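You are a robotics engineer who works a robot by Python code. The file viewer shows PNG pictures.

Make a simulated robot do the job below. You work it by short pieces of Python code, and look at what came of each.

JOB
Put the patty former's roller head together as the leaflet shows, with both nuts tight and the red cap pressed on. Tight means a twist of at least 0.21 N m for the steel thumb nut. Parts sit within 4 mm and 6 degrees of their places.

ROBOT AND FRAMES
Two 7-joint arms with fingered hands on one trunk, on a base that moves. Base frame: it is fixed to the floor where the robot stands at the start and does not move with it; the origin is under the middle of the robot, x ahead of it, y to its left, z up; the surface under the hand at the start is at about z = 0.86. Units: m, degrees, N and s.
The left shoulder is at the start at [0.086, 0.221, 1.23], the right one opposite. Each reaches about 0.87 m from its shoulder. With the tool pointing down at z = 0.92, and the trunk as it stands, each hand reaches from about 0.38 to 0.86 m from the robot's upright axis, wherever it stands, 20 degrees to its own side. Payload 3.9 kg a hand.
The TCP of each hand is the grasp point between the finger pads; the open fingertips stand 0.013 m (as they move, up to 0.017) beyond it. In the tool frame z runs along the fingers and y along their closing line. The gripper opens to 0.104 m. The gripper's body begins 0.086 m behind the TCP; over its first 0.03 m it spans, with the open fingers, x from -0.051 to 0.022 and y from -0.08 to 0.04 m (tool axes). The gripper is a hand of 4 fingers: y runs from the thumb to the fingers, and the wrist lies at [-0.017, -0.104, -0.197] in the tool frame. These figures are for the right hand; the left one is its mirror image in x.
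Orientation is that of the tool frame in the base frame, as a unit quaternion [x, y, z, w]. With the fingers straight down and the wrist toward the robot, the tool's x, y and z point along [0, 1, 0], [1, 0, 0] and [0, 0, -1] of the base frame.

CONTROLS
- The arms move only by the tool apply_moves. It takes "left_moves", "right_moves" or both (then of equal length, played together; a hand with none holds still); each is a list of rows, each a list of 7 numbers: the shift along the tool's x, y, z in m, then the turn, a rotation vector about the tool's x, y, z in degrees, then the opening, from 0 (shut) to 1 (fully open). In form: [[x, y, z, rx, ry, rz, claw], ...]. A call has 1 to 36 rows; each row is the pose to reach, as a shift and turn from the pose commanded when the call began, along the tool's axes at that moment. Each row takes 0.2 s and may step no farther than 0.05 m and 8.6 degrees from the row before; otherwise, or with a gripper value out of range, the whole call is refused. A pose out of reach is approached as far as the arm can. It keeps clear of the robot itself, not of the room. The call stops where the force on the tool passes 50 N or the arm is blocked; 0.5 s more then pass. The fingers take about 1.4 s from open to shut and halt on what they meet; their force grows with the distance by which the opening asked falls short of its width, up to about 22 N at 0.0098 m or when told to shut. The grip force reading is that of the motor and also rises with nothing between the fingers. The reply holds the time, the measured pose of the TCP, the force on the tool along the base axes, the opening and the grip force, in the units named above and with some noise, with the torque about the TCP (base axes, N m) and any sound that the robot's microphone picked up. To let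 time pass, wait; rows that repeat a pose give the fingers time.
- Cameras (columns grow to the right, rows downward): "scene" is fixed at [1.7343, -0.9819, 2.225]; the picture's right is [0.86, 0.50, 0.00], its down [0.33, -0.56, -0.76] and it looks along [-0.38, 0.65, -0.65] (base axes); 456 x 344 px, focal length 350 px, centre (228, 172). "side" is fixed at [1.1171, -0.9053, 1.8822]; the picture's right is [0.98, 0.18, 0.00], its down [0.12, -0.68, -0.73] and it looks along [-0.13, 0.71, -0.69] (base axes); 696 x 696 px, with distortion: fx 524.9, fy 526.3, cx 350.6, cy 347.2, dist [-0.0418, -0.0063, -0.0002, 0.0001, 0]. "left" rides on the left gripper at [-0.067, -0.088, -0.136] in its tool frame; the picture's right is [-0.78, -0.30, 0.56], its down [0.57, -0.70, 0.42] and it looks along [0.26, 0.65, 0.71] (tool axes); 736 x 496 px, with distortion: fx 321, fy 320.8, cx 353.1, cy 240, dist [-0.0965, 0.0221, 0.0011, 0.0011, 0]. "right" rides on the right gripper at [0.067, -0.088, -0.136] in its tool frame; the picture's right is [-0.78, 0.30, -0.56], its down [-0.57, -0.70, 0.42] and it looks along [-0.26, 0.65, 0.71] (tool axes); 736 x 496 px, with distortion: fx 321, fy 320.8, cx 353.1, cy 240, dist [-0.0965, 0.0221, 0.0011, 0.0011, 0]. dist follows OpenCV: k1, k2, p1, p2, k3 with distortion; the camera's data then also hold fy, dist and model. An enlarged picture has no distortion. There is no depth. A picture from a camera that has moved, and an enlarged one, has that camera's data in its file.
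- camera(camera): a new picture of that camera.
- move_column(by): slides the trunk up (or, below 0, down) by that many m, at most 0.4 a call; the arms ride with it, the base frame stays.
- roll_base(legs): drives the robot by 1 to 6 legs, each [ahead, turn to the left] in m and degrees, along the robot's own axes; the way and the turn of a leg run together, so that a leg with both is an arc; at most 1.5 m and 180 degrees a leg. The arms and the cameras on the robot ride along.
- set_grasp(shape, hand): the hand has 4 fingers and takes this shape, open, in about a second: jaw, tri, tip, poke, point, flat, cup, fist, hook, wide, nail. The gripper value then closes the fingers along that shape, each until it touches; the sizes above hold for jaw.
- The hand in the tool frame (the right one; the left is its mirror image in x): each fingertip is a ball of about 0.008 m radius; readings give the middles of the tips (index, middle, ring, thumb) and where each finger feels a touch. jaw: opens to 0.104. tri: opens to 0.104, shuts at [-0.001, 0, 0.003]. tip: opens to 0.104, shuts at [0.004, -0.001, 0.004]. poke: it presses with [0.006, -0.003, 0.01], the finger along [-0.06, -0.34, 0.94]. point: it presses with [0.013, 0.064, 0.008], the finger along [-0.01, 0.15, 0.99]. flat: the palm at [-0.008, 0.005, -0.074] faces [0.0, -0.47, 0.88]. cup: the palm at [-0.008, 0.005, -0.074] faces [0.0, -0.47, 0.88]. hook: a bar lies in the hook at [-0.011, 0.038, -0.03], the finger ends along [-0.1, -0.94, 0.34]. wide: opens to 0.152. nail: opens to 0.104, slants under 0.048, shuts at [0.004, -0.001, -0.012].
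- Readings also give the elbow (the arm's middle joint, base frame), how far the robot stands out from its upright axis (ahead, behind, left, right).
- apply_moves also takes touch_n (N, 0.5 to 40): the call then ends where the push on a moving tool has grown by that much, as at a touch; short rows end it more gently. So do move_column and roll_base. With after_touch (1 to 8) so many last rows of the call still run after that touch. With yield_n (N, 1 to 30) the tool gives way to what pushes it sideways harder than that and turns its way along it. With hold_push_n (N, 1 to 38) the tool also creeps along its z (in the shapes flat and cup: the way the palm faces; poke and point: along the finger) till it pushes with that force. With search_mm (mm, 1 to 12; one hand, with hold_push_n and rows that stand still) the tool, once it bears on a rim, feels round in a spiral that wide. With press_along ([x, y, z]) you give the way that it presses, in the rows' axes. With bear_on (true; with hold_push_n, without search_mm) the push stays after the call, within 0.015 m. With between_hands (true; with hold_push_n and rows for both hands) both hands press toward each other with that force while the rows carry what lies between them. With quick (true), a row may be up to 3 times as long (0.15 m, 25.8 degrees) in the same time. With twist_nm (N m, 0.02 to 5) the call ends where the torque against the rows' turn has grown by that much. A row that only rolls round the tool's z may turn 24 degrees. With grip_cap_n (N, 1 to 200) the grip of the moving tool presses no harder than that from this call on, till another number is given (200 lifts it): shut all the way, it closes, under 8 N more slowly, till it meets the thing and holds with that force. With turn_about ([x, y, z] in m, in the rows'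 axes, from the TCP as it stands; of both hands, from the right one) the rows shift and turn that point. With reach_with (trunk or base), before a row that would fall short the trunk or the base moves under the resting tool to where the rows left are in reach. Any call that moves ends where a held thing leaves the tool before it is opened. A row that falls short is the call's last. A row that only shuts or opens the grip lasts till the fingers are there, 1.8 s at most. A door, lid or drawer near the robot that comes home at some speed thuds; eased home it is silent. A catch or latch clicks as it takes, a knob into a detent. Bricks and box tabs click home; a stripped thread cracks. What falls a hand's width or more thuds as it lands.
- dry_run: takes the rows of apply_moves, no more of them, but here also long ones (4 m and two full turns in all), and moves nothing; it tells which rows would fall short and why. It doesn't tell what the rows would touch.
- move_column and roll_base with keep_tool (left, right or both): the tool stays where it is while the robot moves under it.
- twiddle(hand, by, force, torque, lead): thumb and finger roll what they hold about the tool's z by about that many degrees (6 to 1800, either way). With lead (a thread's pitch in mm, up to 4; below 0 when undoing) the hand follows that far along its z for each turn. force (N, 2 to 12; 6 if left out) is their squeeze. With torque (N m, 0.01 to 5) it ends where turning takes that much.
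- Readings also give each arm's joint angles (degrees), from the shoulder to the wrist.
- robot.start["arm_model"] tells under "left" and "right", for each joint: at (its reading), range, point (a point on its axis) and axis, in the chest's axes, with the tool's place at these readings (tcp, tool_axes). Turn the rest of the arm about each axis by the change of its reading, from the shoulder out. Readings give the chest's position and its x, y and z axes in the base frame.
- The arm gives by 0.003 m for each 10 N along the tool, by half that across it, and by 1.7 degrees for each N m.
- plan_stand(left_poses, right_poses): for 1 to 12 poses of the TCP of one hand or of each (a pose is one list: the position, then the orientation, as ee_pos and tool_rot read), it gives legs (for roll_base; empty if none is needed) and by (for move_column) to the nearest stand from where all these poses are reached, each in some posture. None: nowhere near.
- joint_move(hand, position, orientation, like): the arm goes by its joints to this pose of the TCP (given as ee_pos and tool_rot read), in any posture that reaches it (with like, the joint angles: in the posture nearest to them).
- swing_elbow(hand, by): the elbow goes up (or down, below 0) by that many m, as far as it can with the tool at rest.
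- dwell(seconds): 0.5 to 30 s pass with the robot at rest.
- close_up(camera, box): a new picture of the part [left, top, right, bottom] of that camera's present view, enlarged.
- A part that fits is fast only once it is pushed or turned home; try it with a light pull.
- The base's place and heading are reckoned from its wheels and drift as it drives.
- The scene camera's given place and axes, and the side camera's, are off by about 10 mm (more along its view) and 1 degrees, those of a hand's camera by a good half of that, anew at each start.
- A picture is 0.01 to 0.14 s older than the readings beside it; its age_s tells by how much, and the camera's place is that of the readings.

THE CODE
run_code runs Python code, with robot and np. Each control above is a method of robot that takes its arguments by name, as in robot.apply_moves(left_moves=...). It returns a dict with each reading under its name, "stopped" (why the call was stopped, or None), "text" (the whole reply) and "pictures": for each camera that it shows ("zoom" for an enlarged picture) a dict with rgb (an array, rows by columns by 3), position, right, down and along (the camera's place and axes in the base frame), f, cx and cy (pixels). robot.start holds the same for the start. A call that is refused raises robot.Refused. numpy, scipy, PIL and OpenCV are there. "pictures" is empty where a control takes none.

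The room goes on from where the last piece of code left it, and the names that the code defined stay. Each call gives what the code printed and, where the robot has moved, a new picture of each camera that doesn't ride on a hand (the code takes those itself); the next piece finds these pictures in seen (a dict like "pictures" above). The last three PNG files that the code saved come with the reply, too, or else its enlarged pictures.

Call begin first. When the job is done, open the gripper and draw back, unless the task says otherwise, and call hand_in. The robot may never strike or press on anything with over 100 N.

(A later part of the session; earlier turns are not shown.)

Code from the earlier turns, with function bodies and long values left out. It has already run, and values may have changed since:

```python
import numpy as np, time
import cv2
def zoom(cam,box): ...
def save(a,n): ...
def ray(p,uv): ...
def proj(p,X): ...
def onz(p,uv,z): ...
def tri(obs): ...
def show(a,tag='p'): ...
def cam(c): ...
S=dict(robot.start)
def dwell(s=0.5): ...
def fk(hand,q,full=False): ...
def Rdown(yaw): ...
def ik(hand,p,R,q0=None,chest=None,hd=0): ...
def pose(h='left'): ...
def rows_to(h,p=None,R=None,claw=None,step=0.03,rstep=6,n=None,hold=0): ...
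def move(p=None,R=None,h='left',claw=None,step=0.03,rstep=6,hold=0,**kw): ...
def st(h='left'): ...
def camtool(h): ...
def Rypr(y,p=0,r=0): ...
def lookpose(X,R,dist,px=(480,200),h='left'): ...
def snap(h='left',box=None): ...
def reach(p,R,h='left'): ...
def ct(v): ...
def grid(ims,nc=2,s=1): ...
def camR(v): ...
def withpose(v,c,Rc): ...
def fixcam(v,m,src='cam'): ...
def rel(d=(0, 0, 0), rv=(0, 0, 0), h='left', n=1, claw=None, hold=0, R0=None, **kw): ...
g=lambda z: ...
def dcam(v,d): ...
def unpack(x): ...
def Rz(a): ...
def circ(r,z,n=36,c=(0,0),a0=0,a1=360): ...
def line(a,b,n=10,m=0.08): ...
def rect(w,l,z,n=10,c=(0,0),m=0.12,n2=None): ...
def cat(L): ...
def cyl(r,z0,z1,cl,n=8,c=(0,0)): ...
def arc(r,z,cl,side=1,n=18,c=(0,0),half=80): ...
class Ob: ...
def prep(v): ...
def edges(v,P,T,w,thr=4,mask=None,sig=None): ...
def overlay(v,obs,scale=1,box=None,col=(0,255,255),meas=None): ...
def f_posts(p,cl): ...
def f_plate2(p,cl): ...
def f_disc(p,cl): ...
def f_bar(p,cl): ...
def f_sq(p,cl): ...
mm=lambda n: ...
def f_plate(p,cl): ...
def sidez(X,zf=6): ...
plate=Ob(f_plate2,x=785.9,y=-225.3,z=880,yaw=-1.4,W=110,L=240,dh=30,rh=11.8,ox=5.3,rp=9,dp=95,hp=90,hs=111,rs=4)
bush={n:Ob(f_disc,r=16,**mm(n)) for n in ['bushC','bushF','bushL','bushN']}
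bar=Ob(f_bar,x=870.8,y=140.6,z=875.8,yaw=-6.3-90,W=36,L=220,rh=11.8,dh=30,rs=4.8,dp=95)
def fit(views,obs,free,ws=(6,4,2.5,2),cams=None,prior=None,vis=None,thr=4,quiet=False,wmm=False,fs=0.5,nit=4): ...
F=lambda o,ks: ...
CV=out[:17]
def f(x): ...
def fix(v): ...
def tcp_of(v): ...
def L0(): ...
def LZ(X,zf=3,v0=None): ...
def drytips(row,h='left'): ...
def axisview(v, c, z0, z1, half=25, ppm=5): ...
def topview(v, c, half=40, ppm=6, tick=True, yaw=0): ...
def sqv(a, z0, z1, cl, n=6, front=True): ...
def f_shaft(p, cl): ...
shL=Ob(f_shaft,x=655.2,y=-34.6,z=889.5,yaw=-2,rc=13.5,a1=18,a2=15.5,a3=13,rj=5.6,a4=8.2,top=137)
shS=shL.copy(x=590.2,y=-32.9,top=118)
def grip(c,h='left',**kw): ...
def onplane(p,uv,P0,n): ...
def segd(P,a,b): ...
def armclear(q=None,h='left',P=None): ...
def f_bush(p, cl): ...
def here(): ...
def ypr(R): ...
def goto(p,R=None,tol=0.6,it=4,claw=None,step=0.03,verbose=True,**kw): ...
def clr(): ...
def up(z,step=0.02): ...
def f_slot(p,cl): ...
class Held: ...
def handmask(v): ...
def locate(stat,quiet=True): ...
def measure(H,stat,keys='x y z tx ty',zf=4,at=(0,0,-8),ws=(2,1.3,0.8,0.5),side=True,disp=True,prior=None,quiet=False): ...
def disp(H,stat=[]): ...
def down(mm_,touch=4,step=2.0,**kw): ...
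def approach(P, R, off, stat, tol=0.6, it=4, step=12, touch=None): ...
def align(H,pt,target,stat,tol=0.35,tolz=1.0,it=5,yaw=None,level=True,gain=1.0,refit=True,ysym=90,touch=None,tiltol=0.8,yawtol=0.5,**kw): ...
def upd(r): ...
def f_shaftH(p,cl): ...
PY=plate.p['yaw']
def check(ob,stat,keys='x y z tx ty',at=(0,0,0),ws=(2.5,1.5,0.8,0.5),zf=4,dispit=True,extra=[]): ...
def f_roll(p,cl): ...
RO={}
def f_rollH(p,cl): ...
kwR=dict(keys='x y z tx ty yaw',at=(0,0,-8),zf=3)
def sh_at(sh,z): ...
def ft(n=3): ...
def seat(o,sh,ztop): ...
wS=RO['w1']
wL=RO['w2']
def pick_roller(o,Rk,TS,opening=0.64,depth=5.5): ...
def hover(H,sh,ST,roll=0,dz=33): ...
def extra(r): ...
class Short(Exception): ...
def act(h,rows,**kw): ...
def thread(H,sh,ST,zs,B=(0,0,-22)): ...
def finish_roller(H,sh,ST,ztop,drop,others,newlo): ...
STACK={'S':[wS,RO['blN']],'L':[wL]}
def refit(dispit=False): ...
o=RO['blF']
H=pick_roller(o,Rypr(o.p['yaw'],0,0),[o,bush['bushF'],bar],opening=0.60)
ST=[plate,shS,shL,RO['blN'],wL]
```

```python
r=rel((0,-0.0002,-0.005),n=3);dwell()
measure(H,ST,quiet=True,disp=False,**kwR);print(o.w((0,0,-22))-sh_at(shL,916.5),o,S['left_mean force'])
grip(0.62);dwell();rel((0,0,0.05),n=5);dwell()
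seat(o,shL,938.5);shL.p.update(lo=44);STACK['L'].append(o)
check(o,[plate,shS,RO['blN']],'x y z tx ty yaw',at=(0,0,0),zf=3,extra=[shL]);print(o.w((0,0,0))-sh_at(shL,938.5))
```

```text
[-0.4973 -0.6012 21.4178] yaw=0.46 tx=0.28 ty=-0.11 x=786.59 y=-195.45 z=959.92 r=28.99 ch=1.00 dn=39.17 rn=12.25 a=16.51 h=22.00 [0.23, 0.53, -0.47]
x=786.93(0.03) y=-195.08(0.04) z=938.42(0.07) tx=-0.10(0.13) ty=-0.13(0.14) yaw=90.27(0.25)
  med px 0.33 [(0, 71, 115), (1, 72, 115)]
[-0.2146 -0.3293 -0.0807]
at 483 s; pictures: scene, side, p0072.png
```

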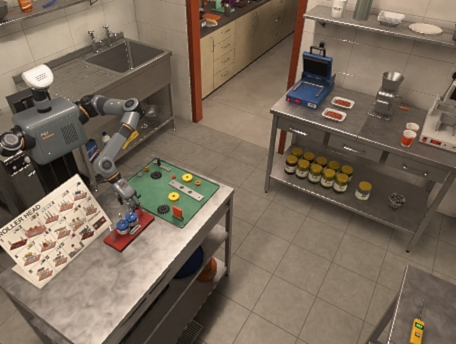

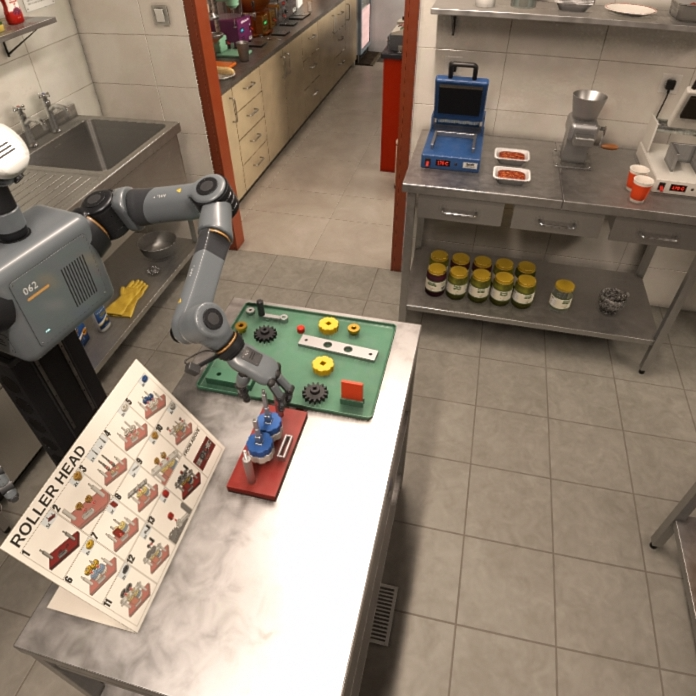

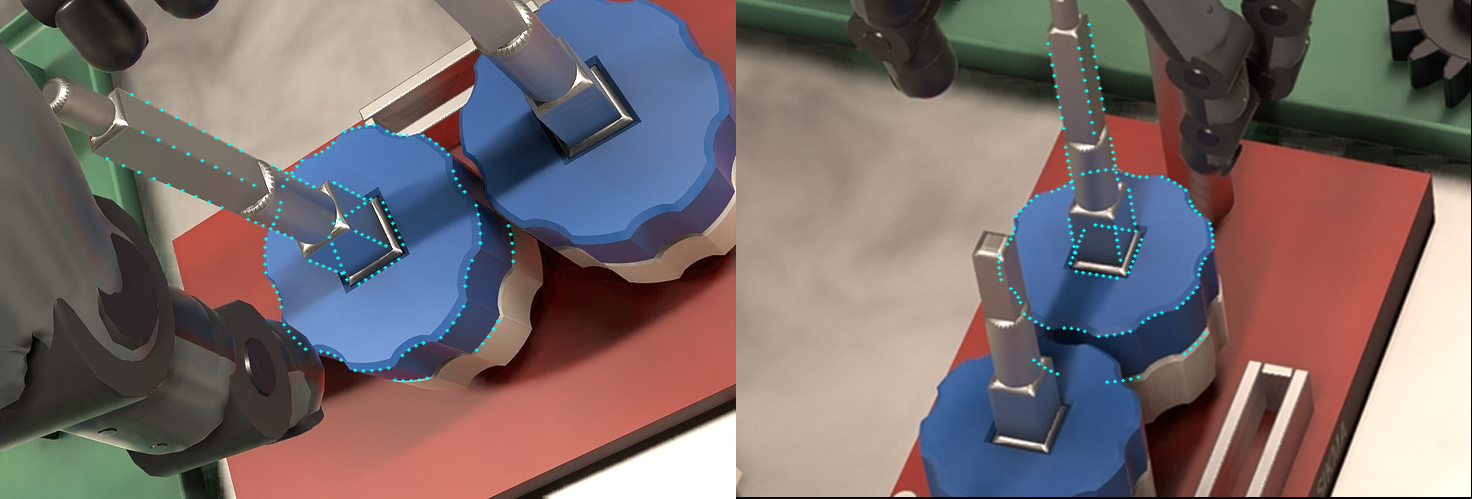

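```python
up(1075);dwell();refit();up(1100)
o=RO['y1'];H=pick_roller(o,Rypr(o.p['yaw'],0,2),[o,bar,plate],opening=0.64)
ST=[plate,shS,shL,RO['blN'],RO['blF']]
if H:
    hover(H,shS,ST,2)
    ok=thread(H,shS,ST,[(1018,1.0,None),(991,0.6,3.5)])
    if ok: ok=thread(H,shS,ST,[(964,0.55,3.5)])
    disp(H,[shS]);st()
```

```text
S shaft [ 785.78 -254.83   89.17] roller [ 785.64 -254.56   88.1 ]
L shaft [ 787.17 -194.94   90.7 ] roller [ 787.04 -195.18   90.47]
approach err [ 0.3  -0.55  0.65] [-22.8   0.    2. ] F [0.34, -0.39, -0.01] n 2
approach err [-0.27  0.16  0.24] [-22.8  -0.    2. ] F [0.07, 0.1, 0.04] n 4
[ 0.9429 -0.008  -2.1306]
0.0505 8.1 [[-0.0074, 0.0266, 0.0043], [0.0087, 0.0262, 0.0039], None, [0.0005, -0.03, 0.0027]]
[0.07, 0.17, -1.08]
left p [ 0.784  -0.2552  1.0463] ypr [-0.48  0.33  1.94] F [0.0, 0.6, -0.2] T [-0.04, -0.01, -0.03] w 0.0498 g 8.3 q [100.7, 33.0, -93.9, 92.3, 66.3, -74.8, 96.7]
x=784.35(0.03) y=-254.49(0.04) z=1047.85(0.05) tx=0.47(0.11) ty=-0.03(0.11) yaw=-0.24(0.25)
  med px 0.30 [(0, 70, 115), (1, 83, 115)]
[ 1.0729  0.0908 -1.4462]
  0 err [ 1.56 -0.42 -7.97] rot [-0.41  0.07 -0.58] F [0.1, -0.08, -0.59]
  1 err [-0.91 -0.44 -0.57] rot [-0.46 -0.06 -0.08] F [0.41, 0.03, -0.54]
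  2 err [ 0.32 -0.48 -0.21] rot [-0.33 -0.07 -0.03] F [-0.15, -0.47, -0.63]
  0 err [  0.3   -0.47 -27.22] rot [-0.32 -0.1  -0.  ] F [-0.15, -0.47, -0.63]
  1 err [-0.18  1.09 -5.07] rot [-0.3   0.01  0.02] F [-0.01, 0.19, -0.78]
  2 err [ 0.26 -0.56 -0.16] rot [-0.37 -0.04 -0.01] F [-0.34, 0.13, -0.36]
  3 err [-0.02 -0.08 -0.2 ] rot [-0.4  -0.06 -0.12] F [-0.18, 0.28, -0.3]
  0 err [ -0.03  -0.1  -27.2 ] rot [-0.42 -0.09 -0.14] F [-0.18, 0.28, -0.3]
  1 err [ 0.29  0.45 -3.72] rot [-0.36  0.03  0.12] F [0.02, -0.1, -0.32]
  2 err [-0.63  0.19 -1.43] rot [-0.43 -0.01  0.1 ] F [0.1, 0.13, -0.47]
  3 err [0.03 0.71 1.13] rot [-0.3  -0.06  0.04] F [0.4, 0.34, -0.54]
  4 err [ 0.84 -0.72  0.44] rot [-0.41  0.01  0.1 ] F [0.05, 0.17, -0.26]
left p [ 0.7851 -0.2556  0.9848] ypr [-0.97  0.42  2.02] F [-0.3, -0.1, -1.3] T [-0.01, 0.04, 0.01] w 0.0498 g 8.4 q [95.8, 30.2, -97.8, 90.7, 60.6, -70.8, 100.1]
at 519 s; pictures: scene, side, p0073.png, p0074.png
```

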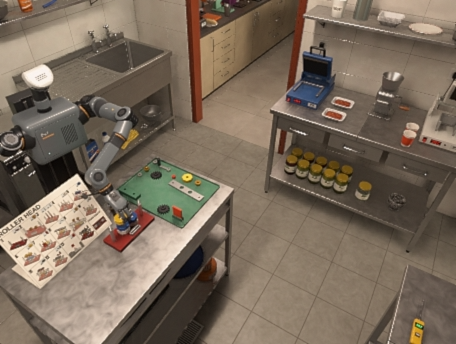

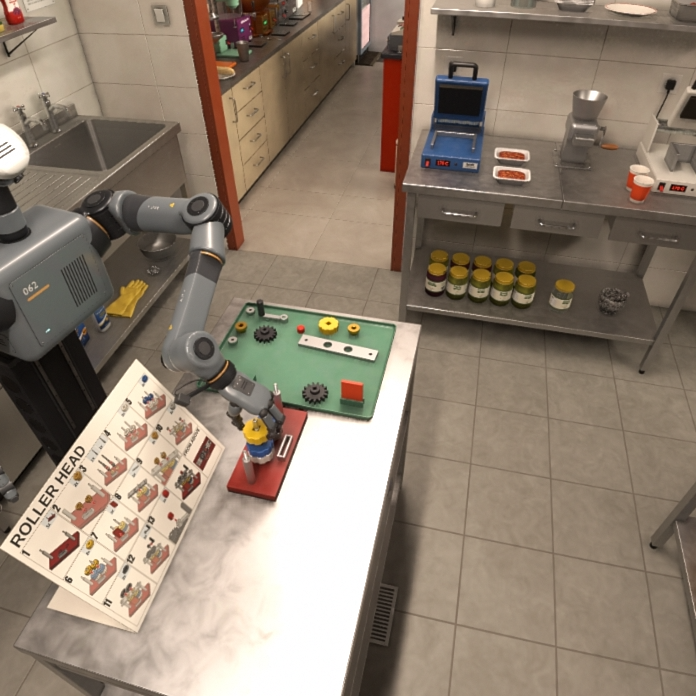

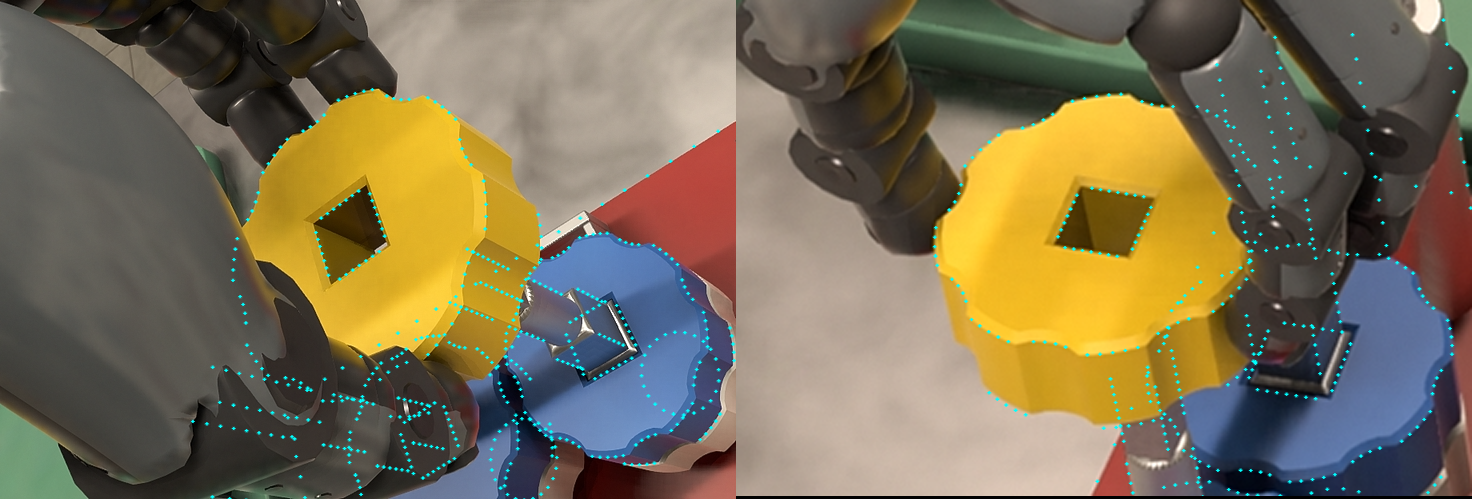

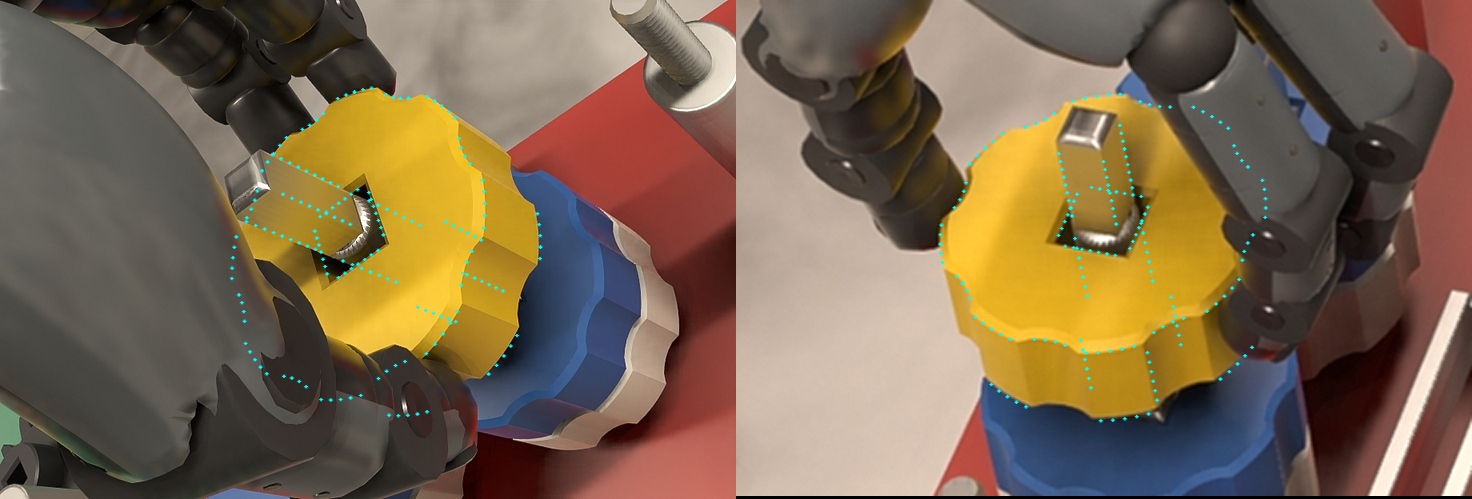

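```python
rel((0.0005,-0.0004,-0.001));dwell()
ok=finish_roller(H,shS,ST,960.5,3,[plate,shL,RO['blF']],66)
if ok: STACK['S'].append(o)
```

```text
gap 13.309970904328566 [-0.11, 0.28, -0.68]
gap 3.2696914214341177 [-0.27, -0.41, -0.68]
x=786.38(0.03) y=-254.47(0.04) z=960.47(0.06) tx=0.25(0.15) ty=-0.24(0.13) yaw=89.13(0.25)
  med px 0.34 [(0, 78, 115), (1, 80, 115)]
[ 0.5629  0.3285 -0.031 ]
at 528 s; pictures: scene, side, p0075.png
```

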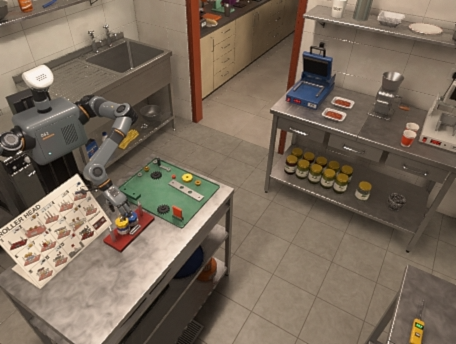

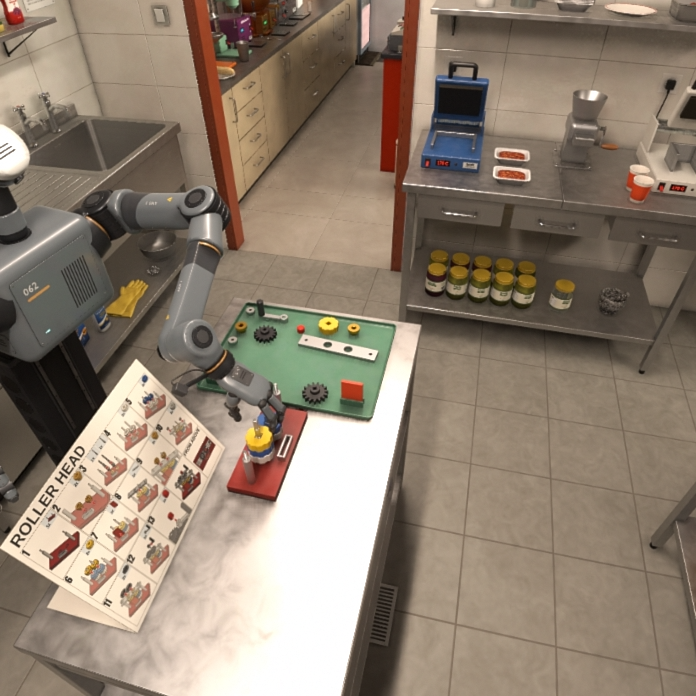

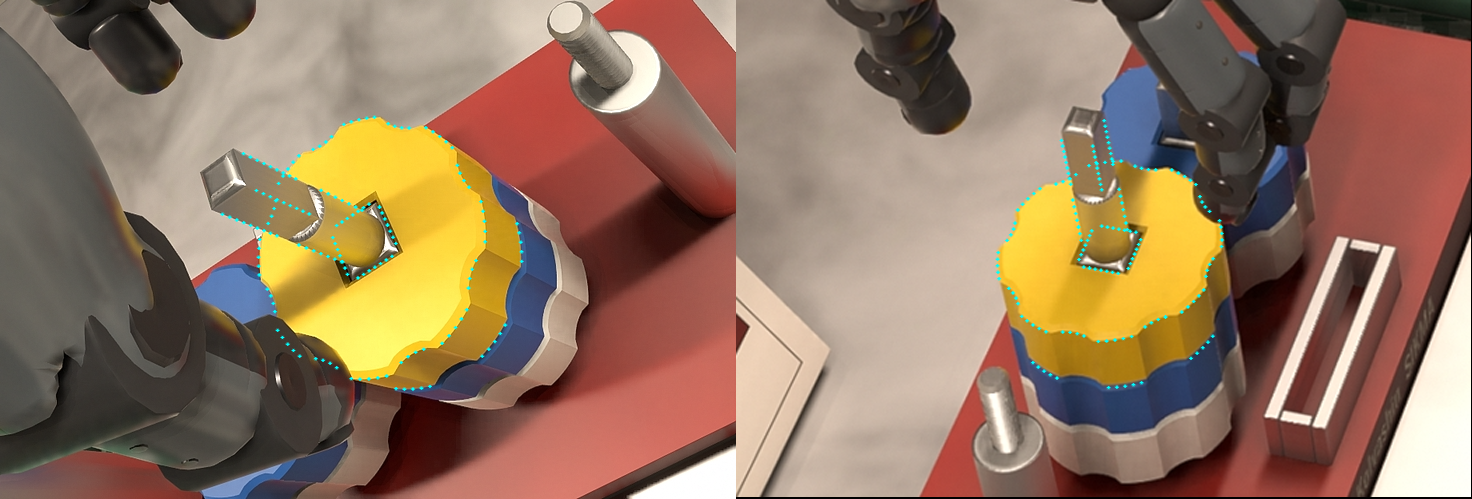

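```python
up(1075);dwell();refit();up(1100)
o=RO['y2'];H=pick_roller(o,Rypr(o.p['yaw'],0,0),[o,bar,bush['bushF']],opening=0.62)
ST=[plate,shS,shL,RO['y1'],RO['blF']]
if H:
    hover(H,shL,ST,0)
    ok=thread(H,shL,ST,[(1046,1.0,None),(991,0.6,3.5)])
    if ok: ok=thread(H,shL,ST,[(964.5,0.6,3.5)])
    disp(H,[shL]);st()
```

```text
S shaft [ 786.01 -254.56   89.38] roller [ 786.38 -254.3    89.04]
L shaft [ 787.07 -194.84   90.94] roller [ 786.95 -194.96   90.39]
approach err [ 0.41 -0.03  0.13] [-37.5   0.    0. ] F [0.09, 0.01, 0.02] n 2
approach err [ 0.19  0.03 -0.1 ] [-37.5   0.1   0. ] F [0.21, -0.21, 0.18] n 2
[ 0.8421  0.4279 -1.8043]
0.0501 7.8 [[-0.0086, 0.0263, 0.0039], [0.0089, 0.0257, 0.0047], None, [0.0007, -0.0301, 0.003]]
[-0.23, -0.12, -0.42]
left p [ 0.7865 -0.1955  1.0758] ypr [ 1.3  -0.24 -0.08] F [0.3, -0.6, -0.4] T [0.02, 0.03, 0.03] w 0.0496 g 8.4 q [101.0, 45.9, -92.8, 103.6, 66.1, -74.8, 97.2]
x=787.05(0.03) y=-194.26(0.04) z=1077.36(0.05) tx=-0.08(0.10) ty=0.08(0.10) yaw=1.46(0.25)
  med px 0.32 [(0, 73, 115), (1, 92, 115)]
[ 1.057  -0.3577 -2.2003]
  0 err [ 0.14 -0.58 -9.39] rot [ 0.09 -0.06 -0.48] F [0.17, 0.06, -0.63]
  1 err [ 0.59  0.82 -1.08] rot [ 0.15 -0.09 -0.47] F [-0.05, 0.34, -0.63]
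  2 err [-0.21 -0.27 -0.29] rot [ 0.07 -0.03 -0.52] F [0.01, -0.23, -0.48]
  0 err [ -0.27  -0.24 -55.3 ] rot [ 0.07 -0.01 -0.48] F [0.01, -0.23, -0.48]
  1 err [-1.63 -0.11 -7.63] rot [ 0.21  0.01 -0.47] F [0.19, -0.05, -0.71]
  2 err [ 0.19 -0.11  0.03] rot [ 0.05  0.01 -0.56] F [-0.28, -0.05, -0.46]
  3 err [ 0.38 -0.41 -0.31] rot [ 0.24 -0.14 -0.01] F [0.15, -0.44, -0.83]
  0 err [  0.24  -0.49 -26.63] rot [ 0.17 -0.1   0.03] F [0.15, -0.44, -0.83]
  1 err [-0.1   0.25 -5.2 ] rot [ 0.16 -0.13 -0.06] F [0.0, -0.36, -0.54]
  2 err [ 0.07  0.03 -1.08] rot [-0.44  0.27 -0.91] F [0.09, 0.07, -1.02]
  3 err [-0.19 -0.13 -0.53] rot [-0.96  0.33  0.43] F [-0.01, -0.19, -0.59]
  4 err [ 0.11  0.22 -0.39] rot [ 1.07 -0.26  1.64] F [0.04, -0.04, -0.69]
left p [ 0.788  -0.1967  0.9852] ypr [-0.33  0.48 -0.97] F [0.0, 0.2, -1.2] T [-0.01, 0.01, 0.01] w 0.0498 g 7.6 q [94.0, 42.8, -98.7, 102.2, 56.7, -67.6, 102.4]
at 566 s; pictures: scene, side, p0076.png, p0077.png
```

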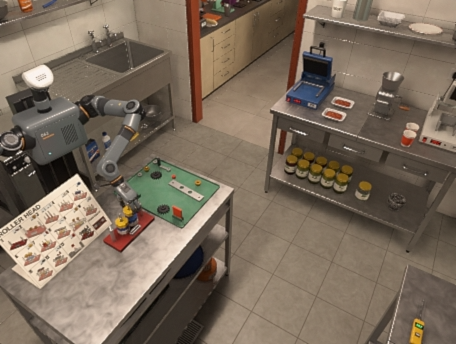

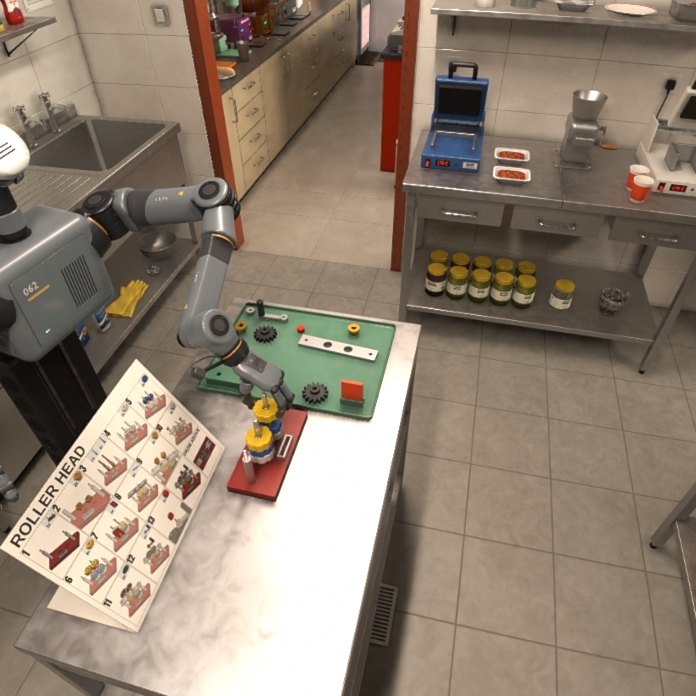

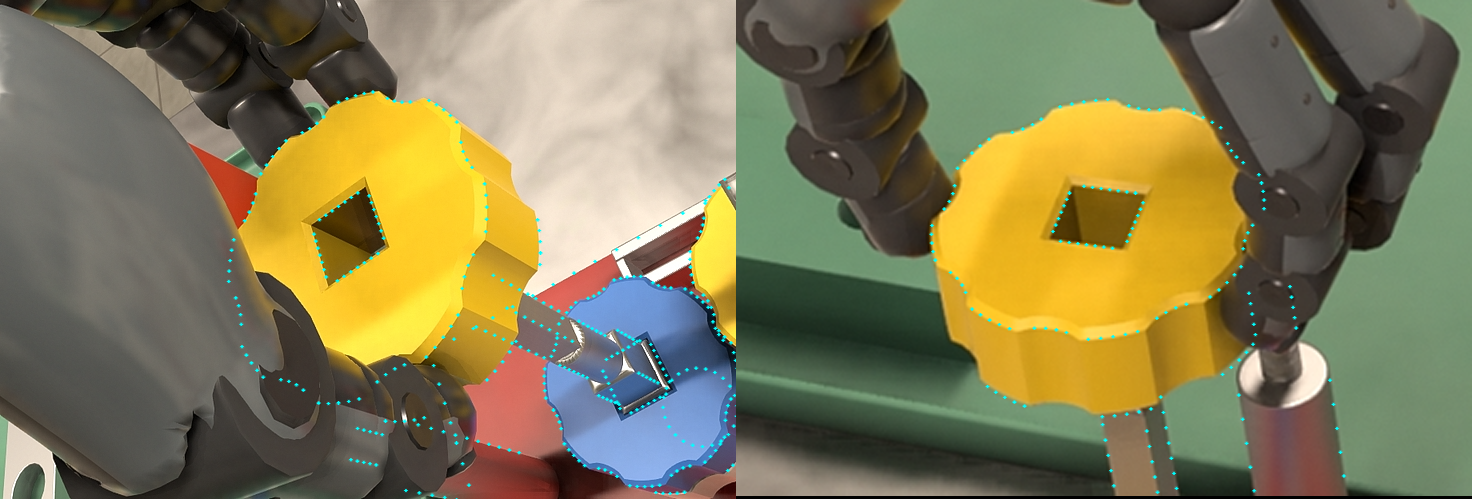

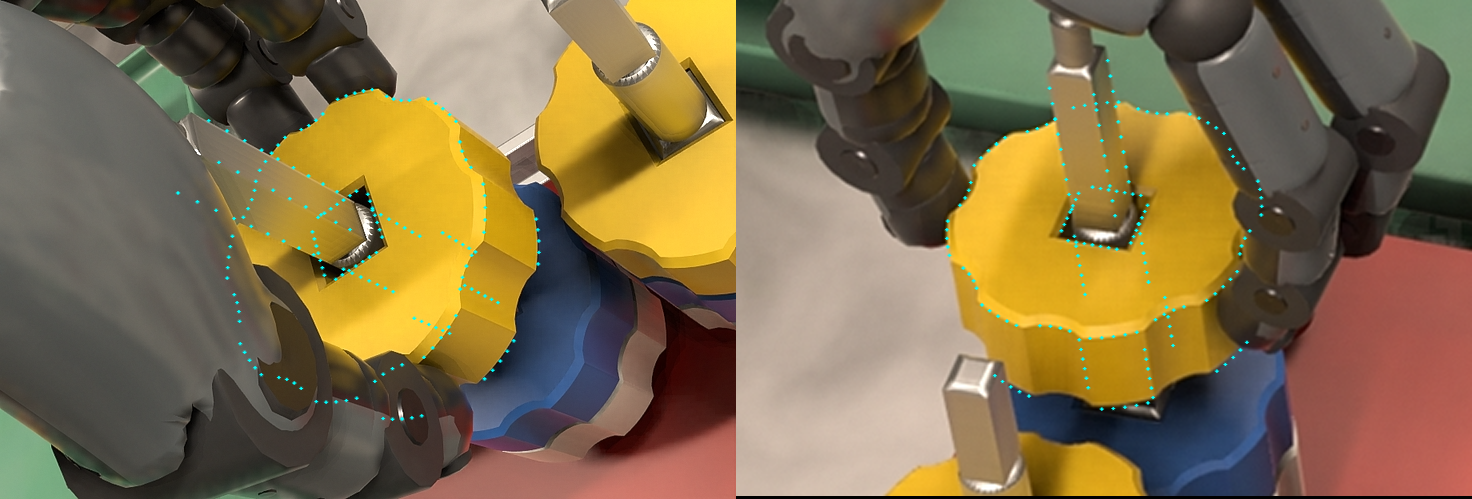

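```python
rel((0,0,-0.001),(0.4,0,0.7));dwell()
ok=finish_roller(H,shL,ST,960.5,3,[plate,shS,RO['y1']],66)
if ok: STACK['L'].append(o)
```

```text
gap 16.201555258355143 [-0.22, 0.16, -0.75]
at 568 s; pictures: scene, side, p0078.png
```

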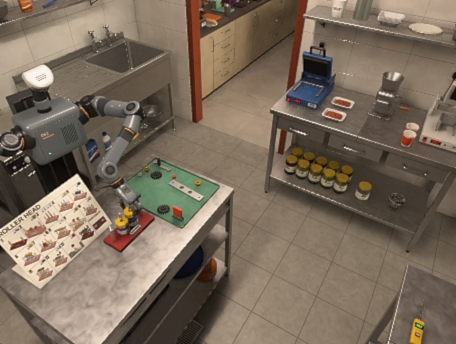

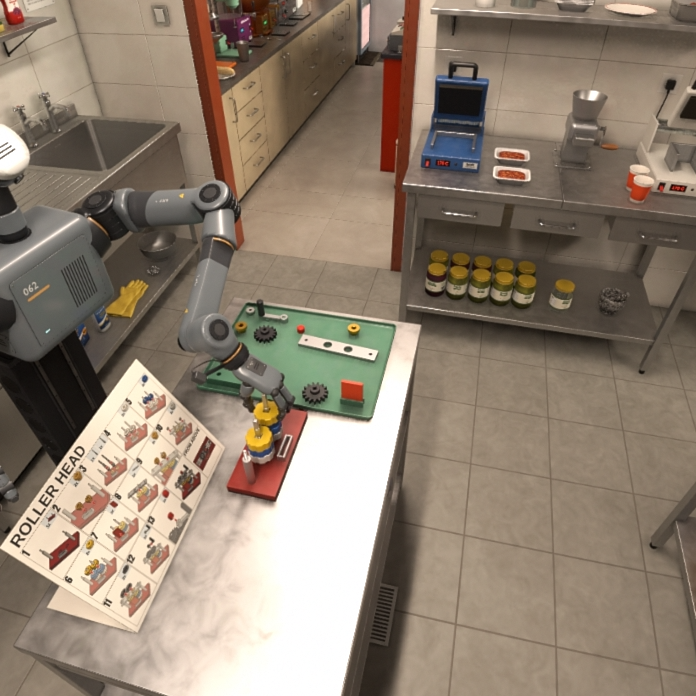

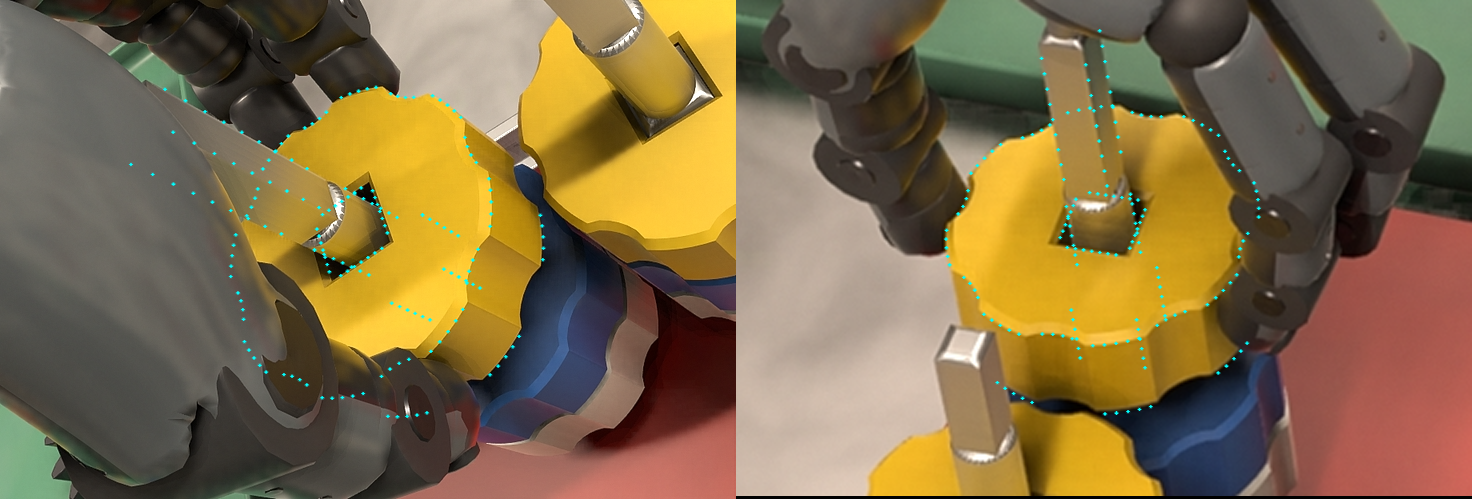

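```python
ok=finish_roller(H,shL,ST,960.5,3,[plate,shS,RO['y1']],66)
if ok:
    STACK['L'].append(o);up(1075);dwell();refit();up(1100)
    move(np.array([0.92,0.03,1.03]),Rdown(-40));dwell()
    v=locate([bar,plate]);zs1=LZ((953,-44,900),3,v);zs2=sidez((953,-44,900))
    show(grid([zs1['rgb'],cv2.resize(zs2['rgb'][224:472,164:532],None,fx=2,fy=2)],2))
```

```text
gap 7.143738467659318 [0.99, -0.1, -0.12]
gap 1.2862527503124284 [-0.13, 0.06, -0.97]
x=786.13(0.03) y=-195.62(0.04) z=960.46(0.06) tx=0.17(0.13) ty=-0.11(0.12) yaw=90.10(0.26)
  med px 0.26 [(0, 83, 115), (1, 78, 115)]
[-0.9884 -0.7519 -0.04  ]
S shaft [ 786.09 -254.73   89.34] roller [ 786.34 -254.58   89.16]
L shaft [ 786.48 -196.06   90.3 ] roller [ 786.17 -195.74   90.23]
at 581 s; pictures: scene, side, p0079.png, p0080.png
```

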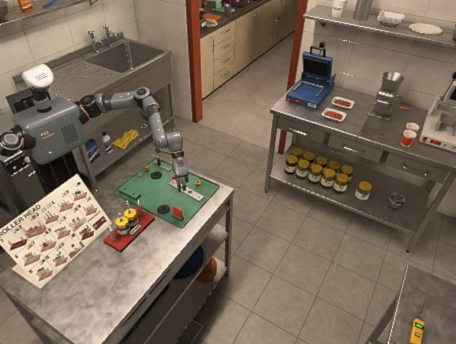

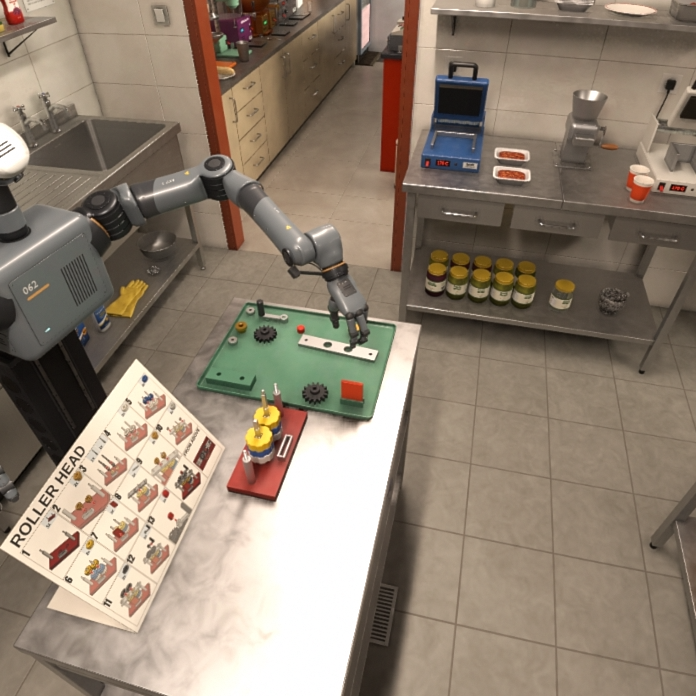

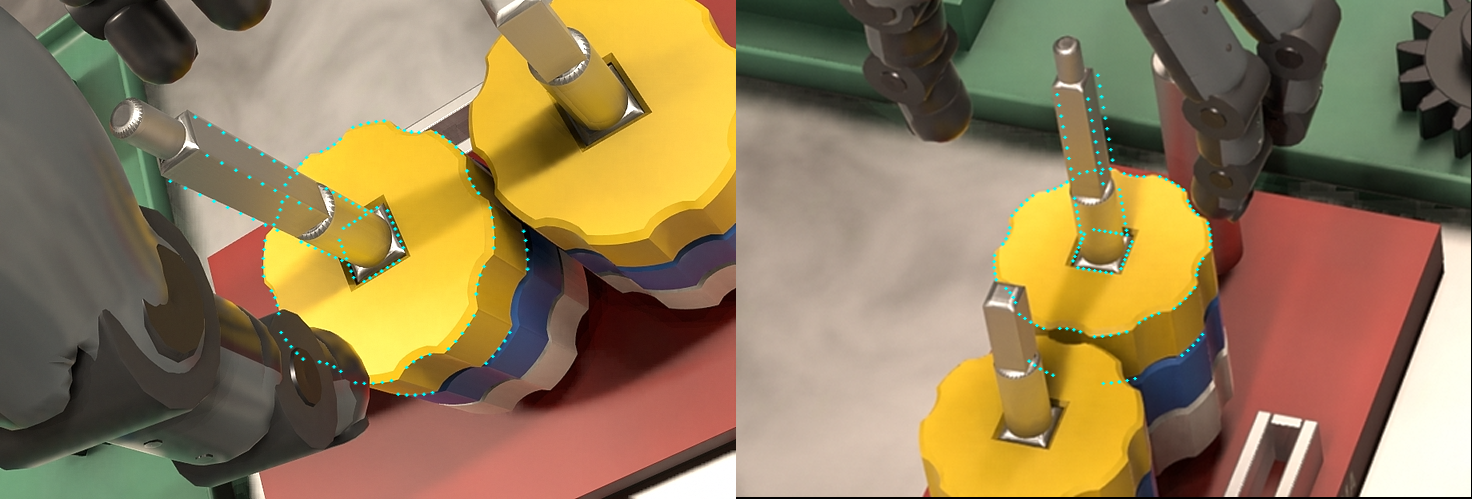

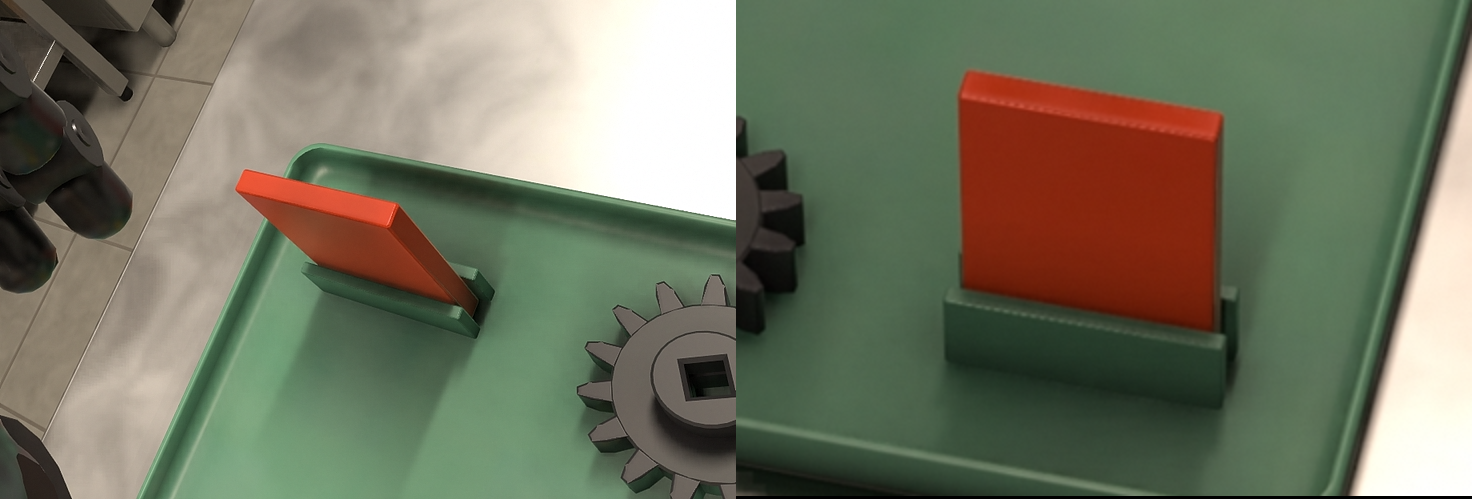

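```python
sp=lambda u,v_:((u-736)/2+164,v_/2+224)
A=tri([(zs1,(235,188)),(zs2,sp(1223,114))])*1000;Bc=tri([(zs1,(389,224)),(zs2,sp(966,70))])*1000;Cc=tri([(zs1,(400,204)),(zs2,sp(959,95))])*1000
print(A,Bc,Cc)
def f_box(p,cl):
    # origin: middle of the top; x across the thickness T, y along the width Wd
    a,b,h=p['T']/2,p['Wd']/2,p['h'];L=[rect(2*a,2*b,0,3,n2=14,m=0.15)]
    q=np.array([(a,b),(-a,b),(-a,-b),(a,-b)]);ang=np.unwrap([np.arctan2(*(k-cl[:2])[::-1]) for k in q])
    ids=[ang.argmax(),ang.argmin()];near=np.linalg.norm(q-cl[:2],axis=1).argmin()
    if near in ids: near=ids[0]
    for i in ids+[near]: L.append(line((*q[i],-2),(*q[i],-p['vis']),12))
    sx=np.sign(cl[0]);sy=np.sign(cl[1])
    L+= [line((sx*a,-b,-h),(sx*a,b,-h),10),line((-a,sy*b,-h),(a,sy*b,-h),3)] if p['vis']>=h-3 else []
    return L
c=(A+Cc)/2
scr=Ob(f_box,x=c[0],y=c[1],z=c[2],yaw=-91.5,T=8,Wd=50,h=c[2]-864.4,vis=42)
fit([zs1,zs2],[scr],F(scr,'x y z yaw T Wd tx'),ws=(1.5,1,0.6,0.4),wmm=True);scr.p['h']=scr.p['z']-864.4;print(scr)
show(grid([overlay(zs1,[scr]),overlay(zs2,[scr],2,(164,224,532,472))],2))
for rl_ in (0,10,15,20):
    R=Rypr(scr.p['yaw'],0,rl_);print(rl_,(R@[0,0,-1]).round(2),reach(scr.w((0,0,-3))/1000,R)[1][:250])
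```

```text
[977.0056 -40.8912 941.8107] [923.4766 -39.7476 942.3296] [923.2401 -46.2423 941.5233]
x=949.29(0.05) y=-43.51(0.03) z=941.98(0.06) yaw=-91.53(0.10) T=7.45(0.05) Wd=51.84(0.09) tx=1.11(0.14)
  med px 0.32 [(0, 60, 70), (1, 54, 70)]
yaw=-91.53 tx=1.11 ty=0.00 x=949.29 y=-43.51 z=941.98 T=7.45 Wd=51.84 h=77.58 vis=42.00
0 [0. 0. 1.] left hand would fall short: row 4, 5 (row 4: the arm is stretched; short by 0.005 m and 2.0 degrees; no clear posture reaches the last pose from here; it does with the base 0.1 m ahead and 0.0 to the left; it does with the tool turned by [-1.0, -30.0
10 [-0.17  0.    0.98] every row is in reach
left fingertips at the last pose, as now bent (base frame): [[0.939, -0.081, 0.931], [0.96, -0.083, 0.934], [0.97, -0.036, 0.995], [0.951, -0.002, 0.933]]
15 [-0.26  0.01  0.97] every row is in reach
left fingertips at the last pose, as now bent (base frame): [[0.94, -0.081, 0.93], [0.96, -0.083, 0.935], [0.965, -0.036, 0.996], [0.951, -0.002, 0.933]]
20 [-0.34  0.01  0.94] every row is in reach
left fingertips at the last pose, as now bent (base frame): [[0.94, -0.081, 0.929], [0.96, -0.083, 0.936], [0.959, -0.036, 0.997], [0.952, -0.002, 0.933]]
at 581 s; pictures: scene, side, p0081.png
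```

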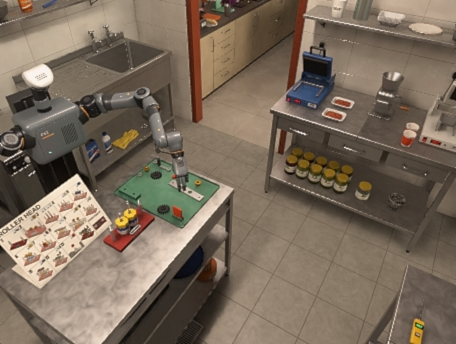

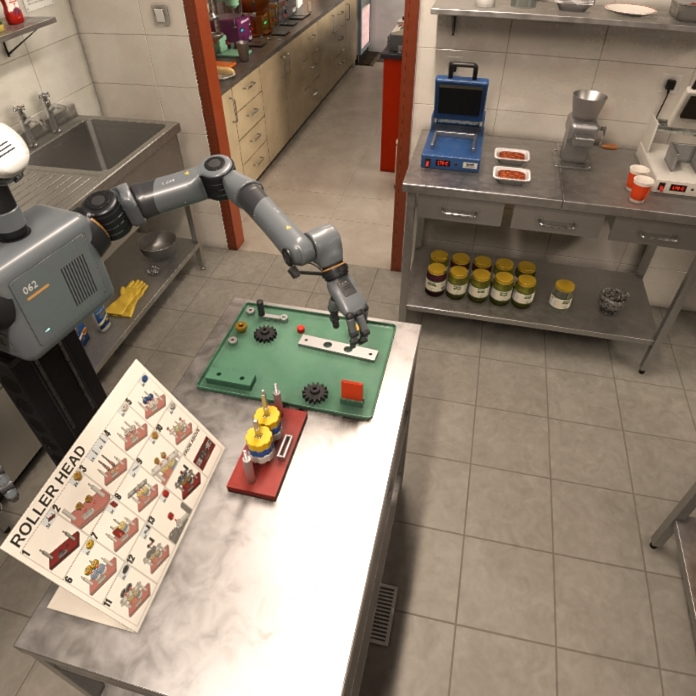

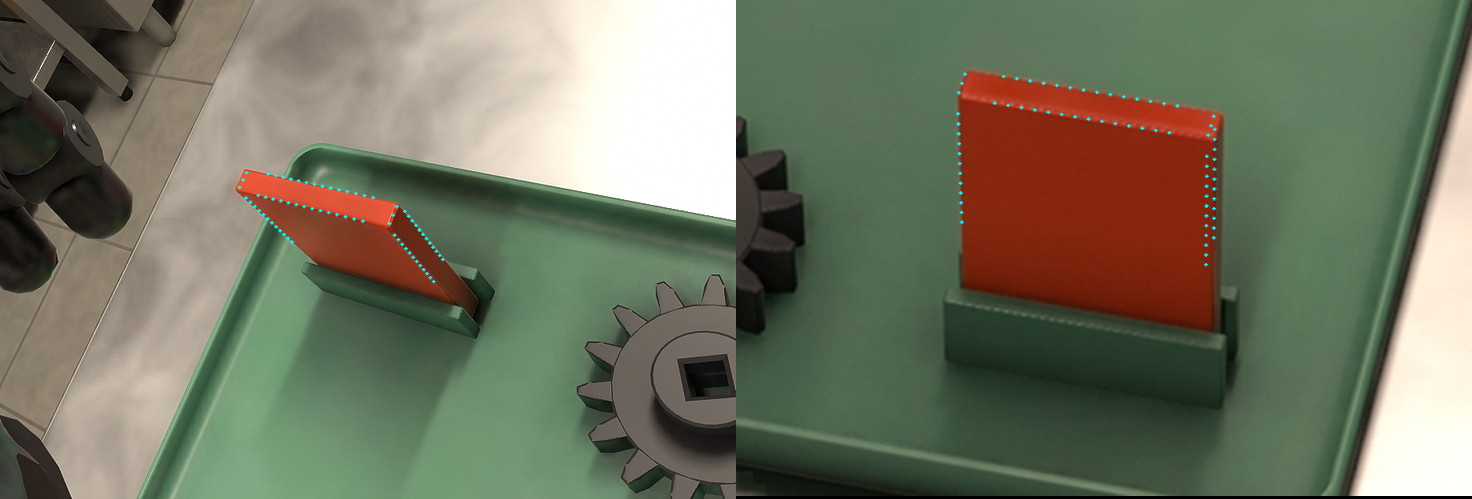

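```python
scr.p.update(x=950.2,Wd=53.8,tx=0,T=7.8,y=-43.3)
fit([zs1,zs2],[scr],F(scr,'x y z yaw T Wd tx'),ws=(0.7,0.5,0.4),wmm=True);scr.p['h']=scr.p['z']-864.4;print(scr)
move(np.array([0.87,-0.10,1.09]),Rypr(-45,12,0));dwell()
v=locate([plate]);c=plate.w((46,0,18));za=LZ(c,5,v);zb2=sidez(c)
show(grid([topview(za,c,38,8,yaw=PY),topview(zb2,c,38,8,yaw=PY),za['rgb']],2))
```

```text
x=950.18(0.04) y=-43.49(0.03) z=941.96(0.06) yaw=-92.05(0.08) T=7.46(0.05) Wd=53.50(0.08) tx=0.32(0.12)
  med px 0.20 [(0, 65, 70), (1, 69, 70)]
yaw=-92.05 tx=0.32 ty=0.00 x=950.18 y=-43.49 z=941.96 T=7.46 Wd=53.50 h=77.56 vis=42.00
at 583 s; pictures: scene, side, p0082.png
```

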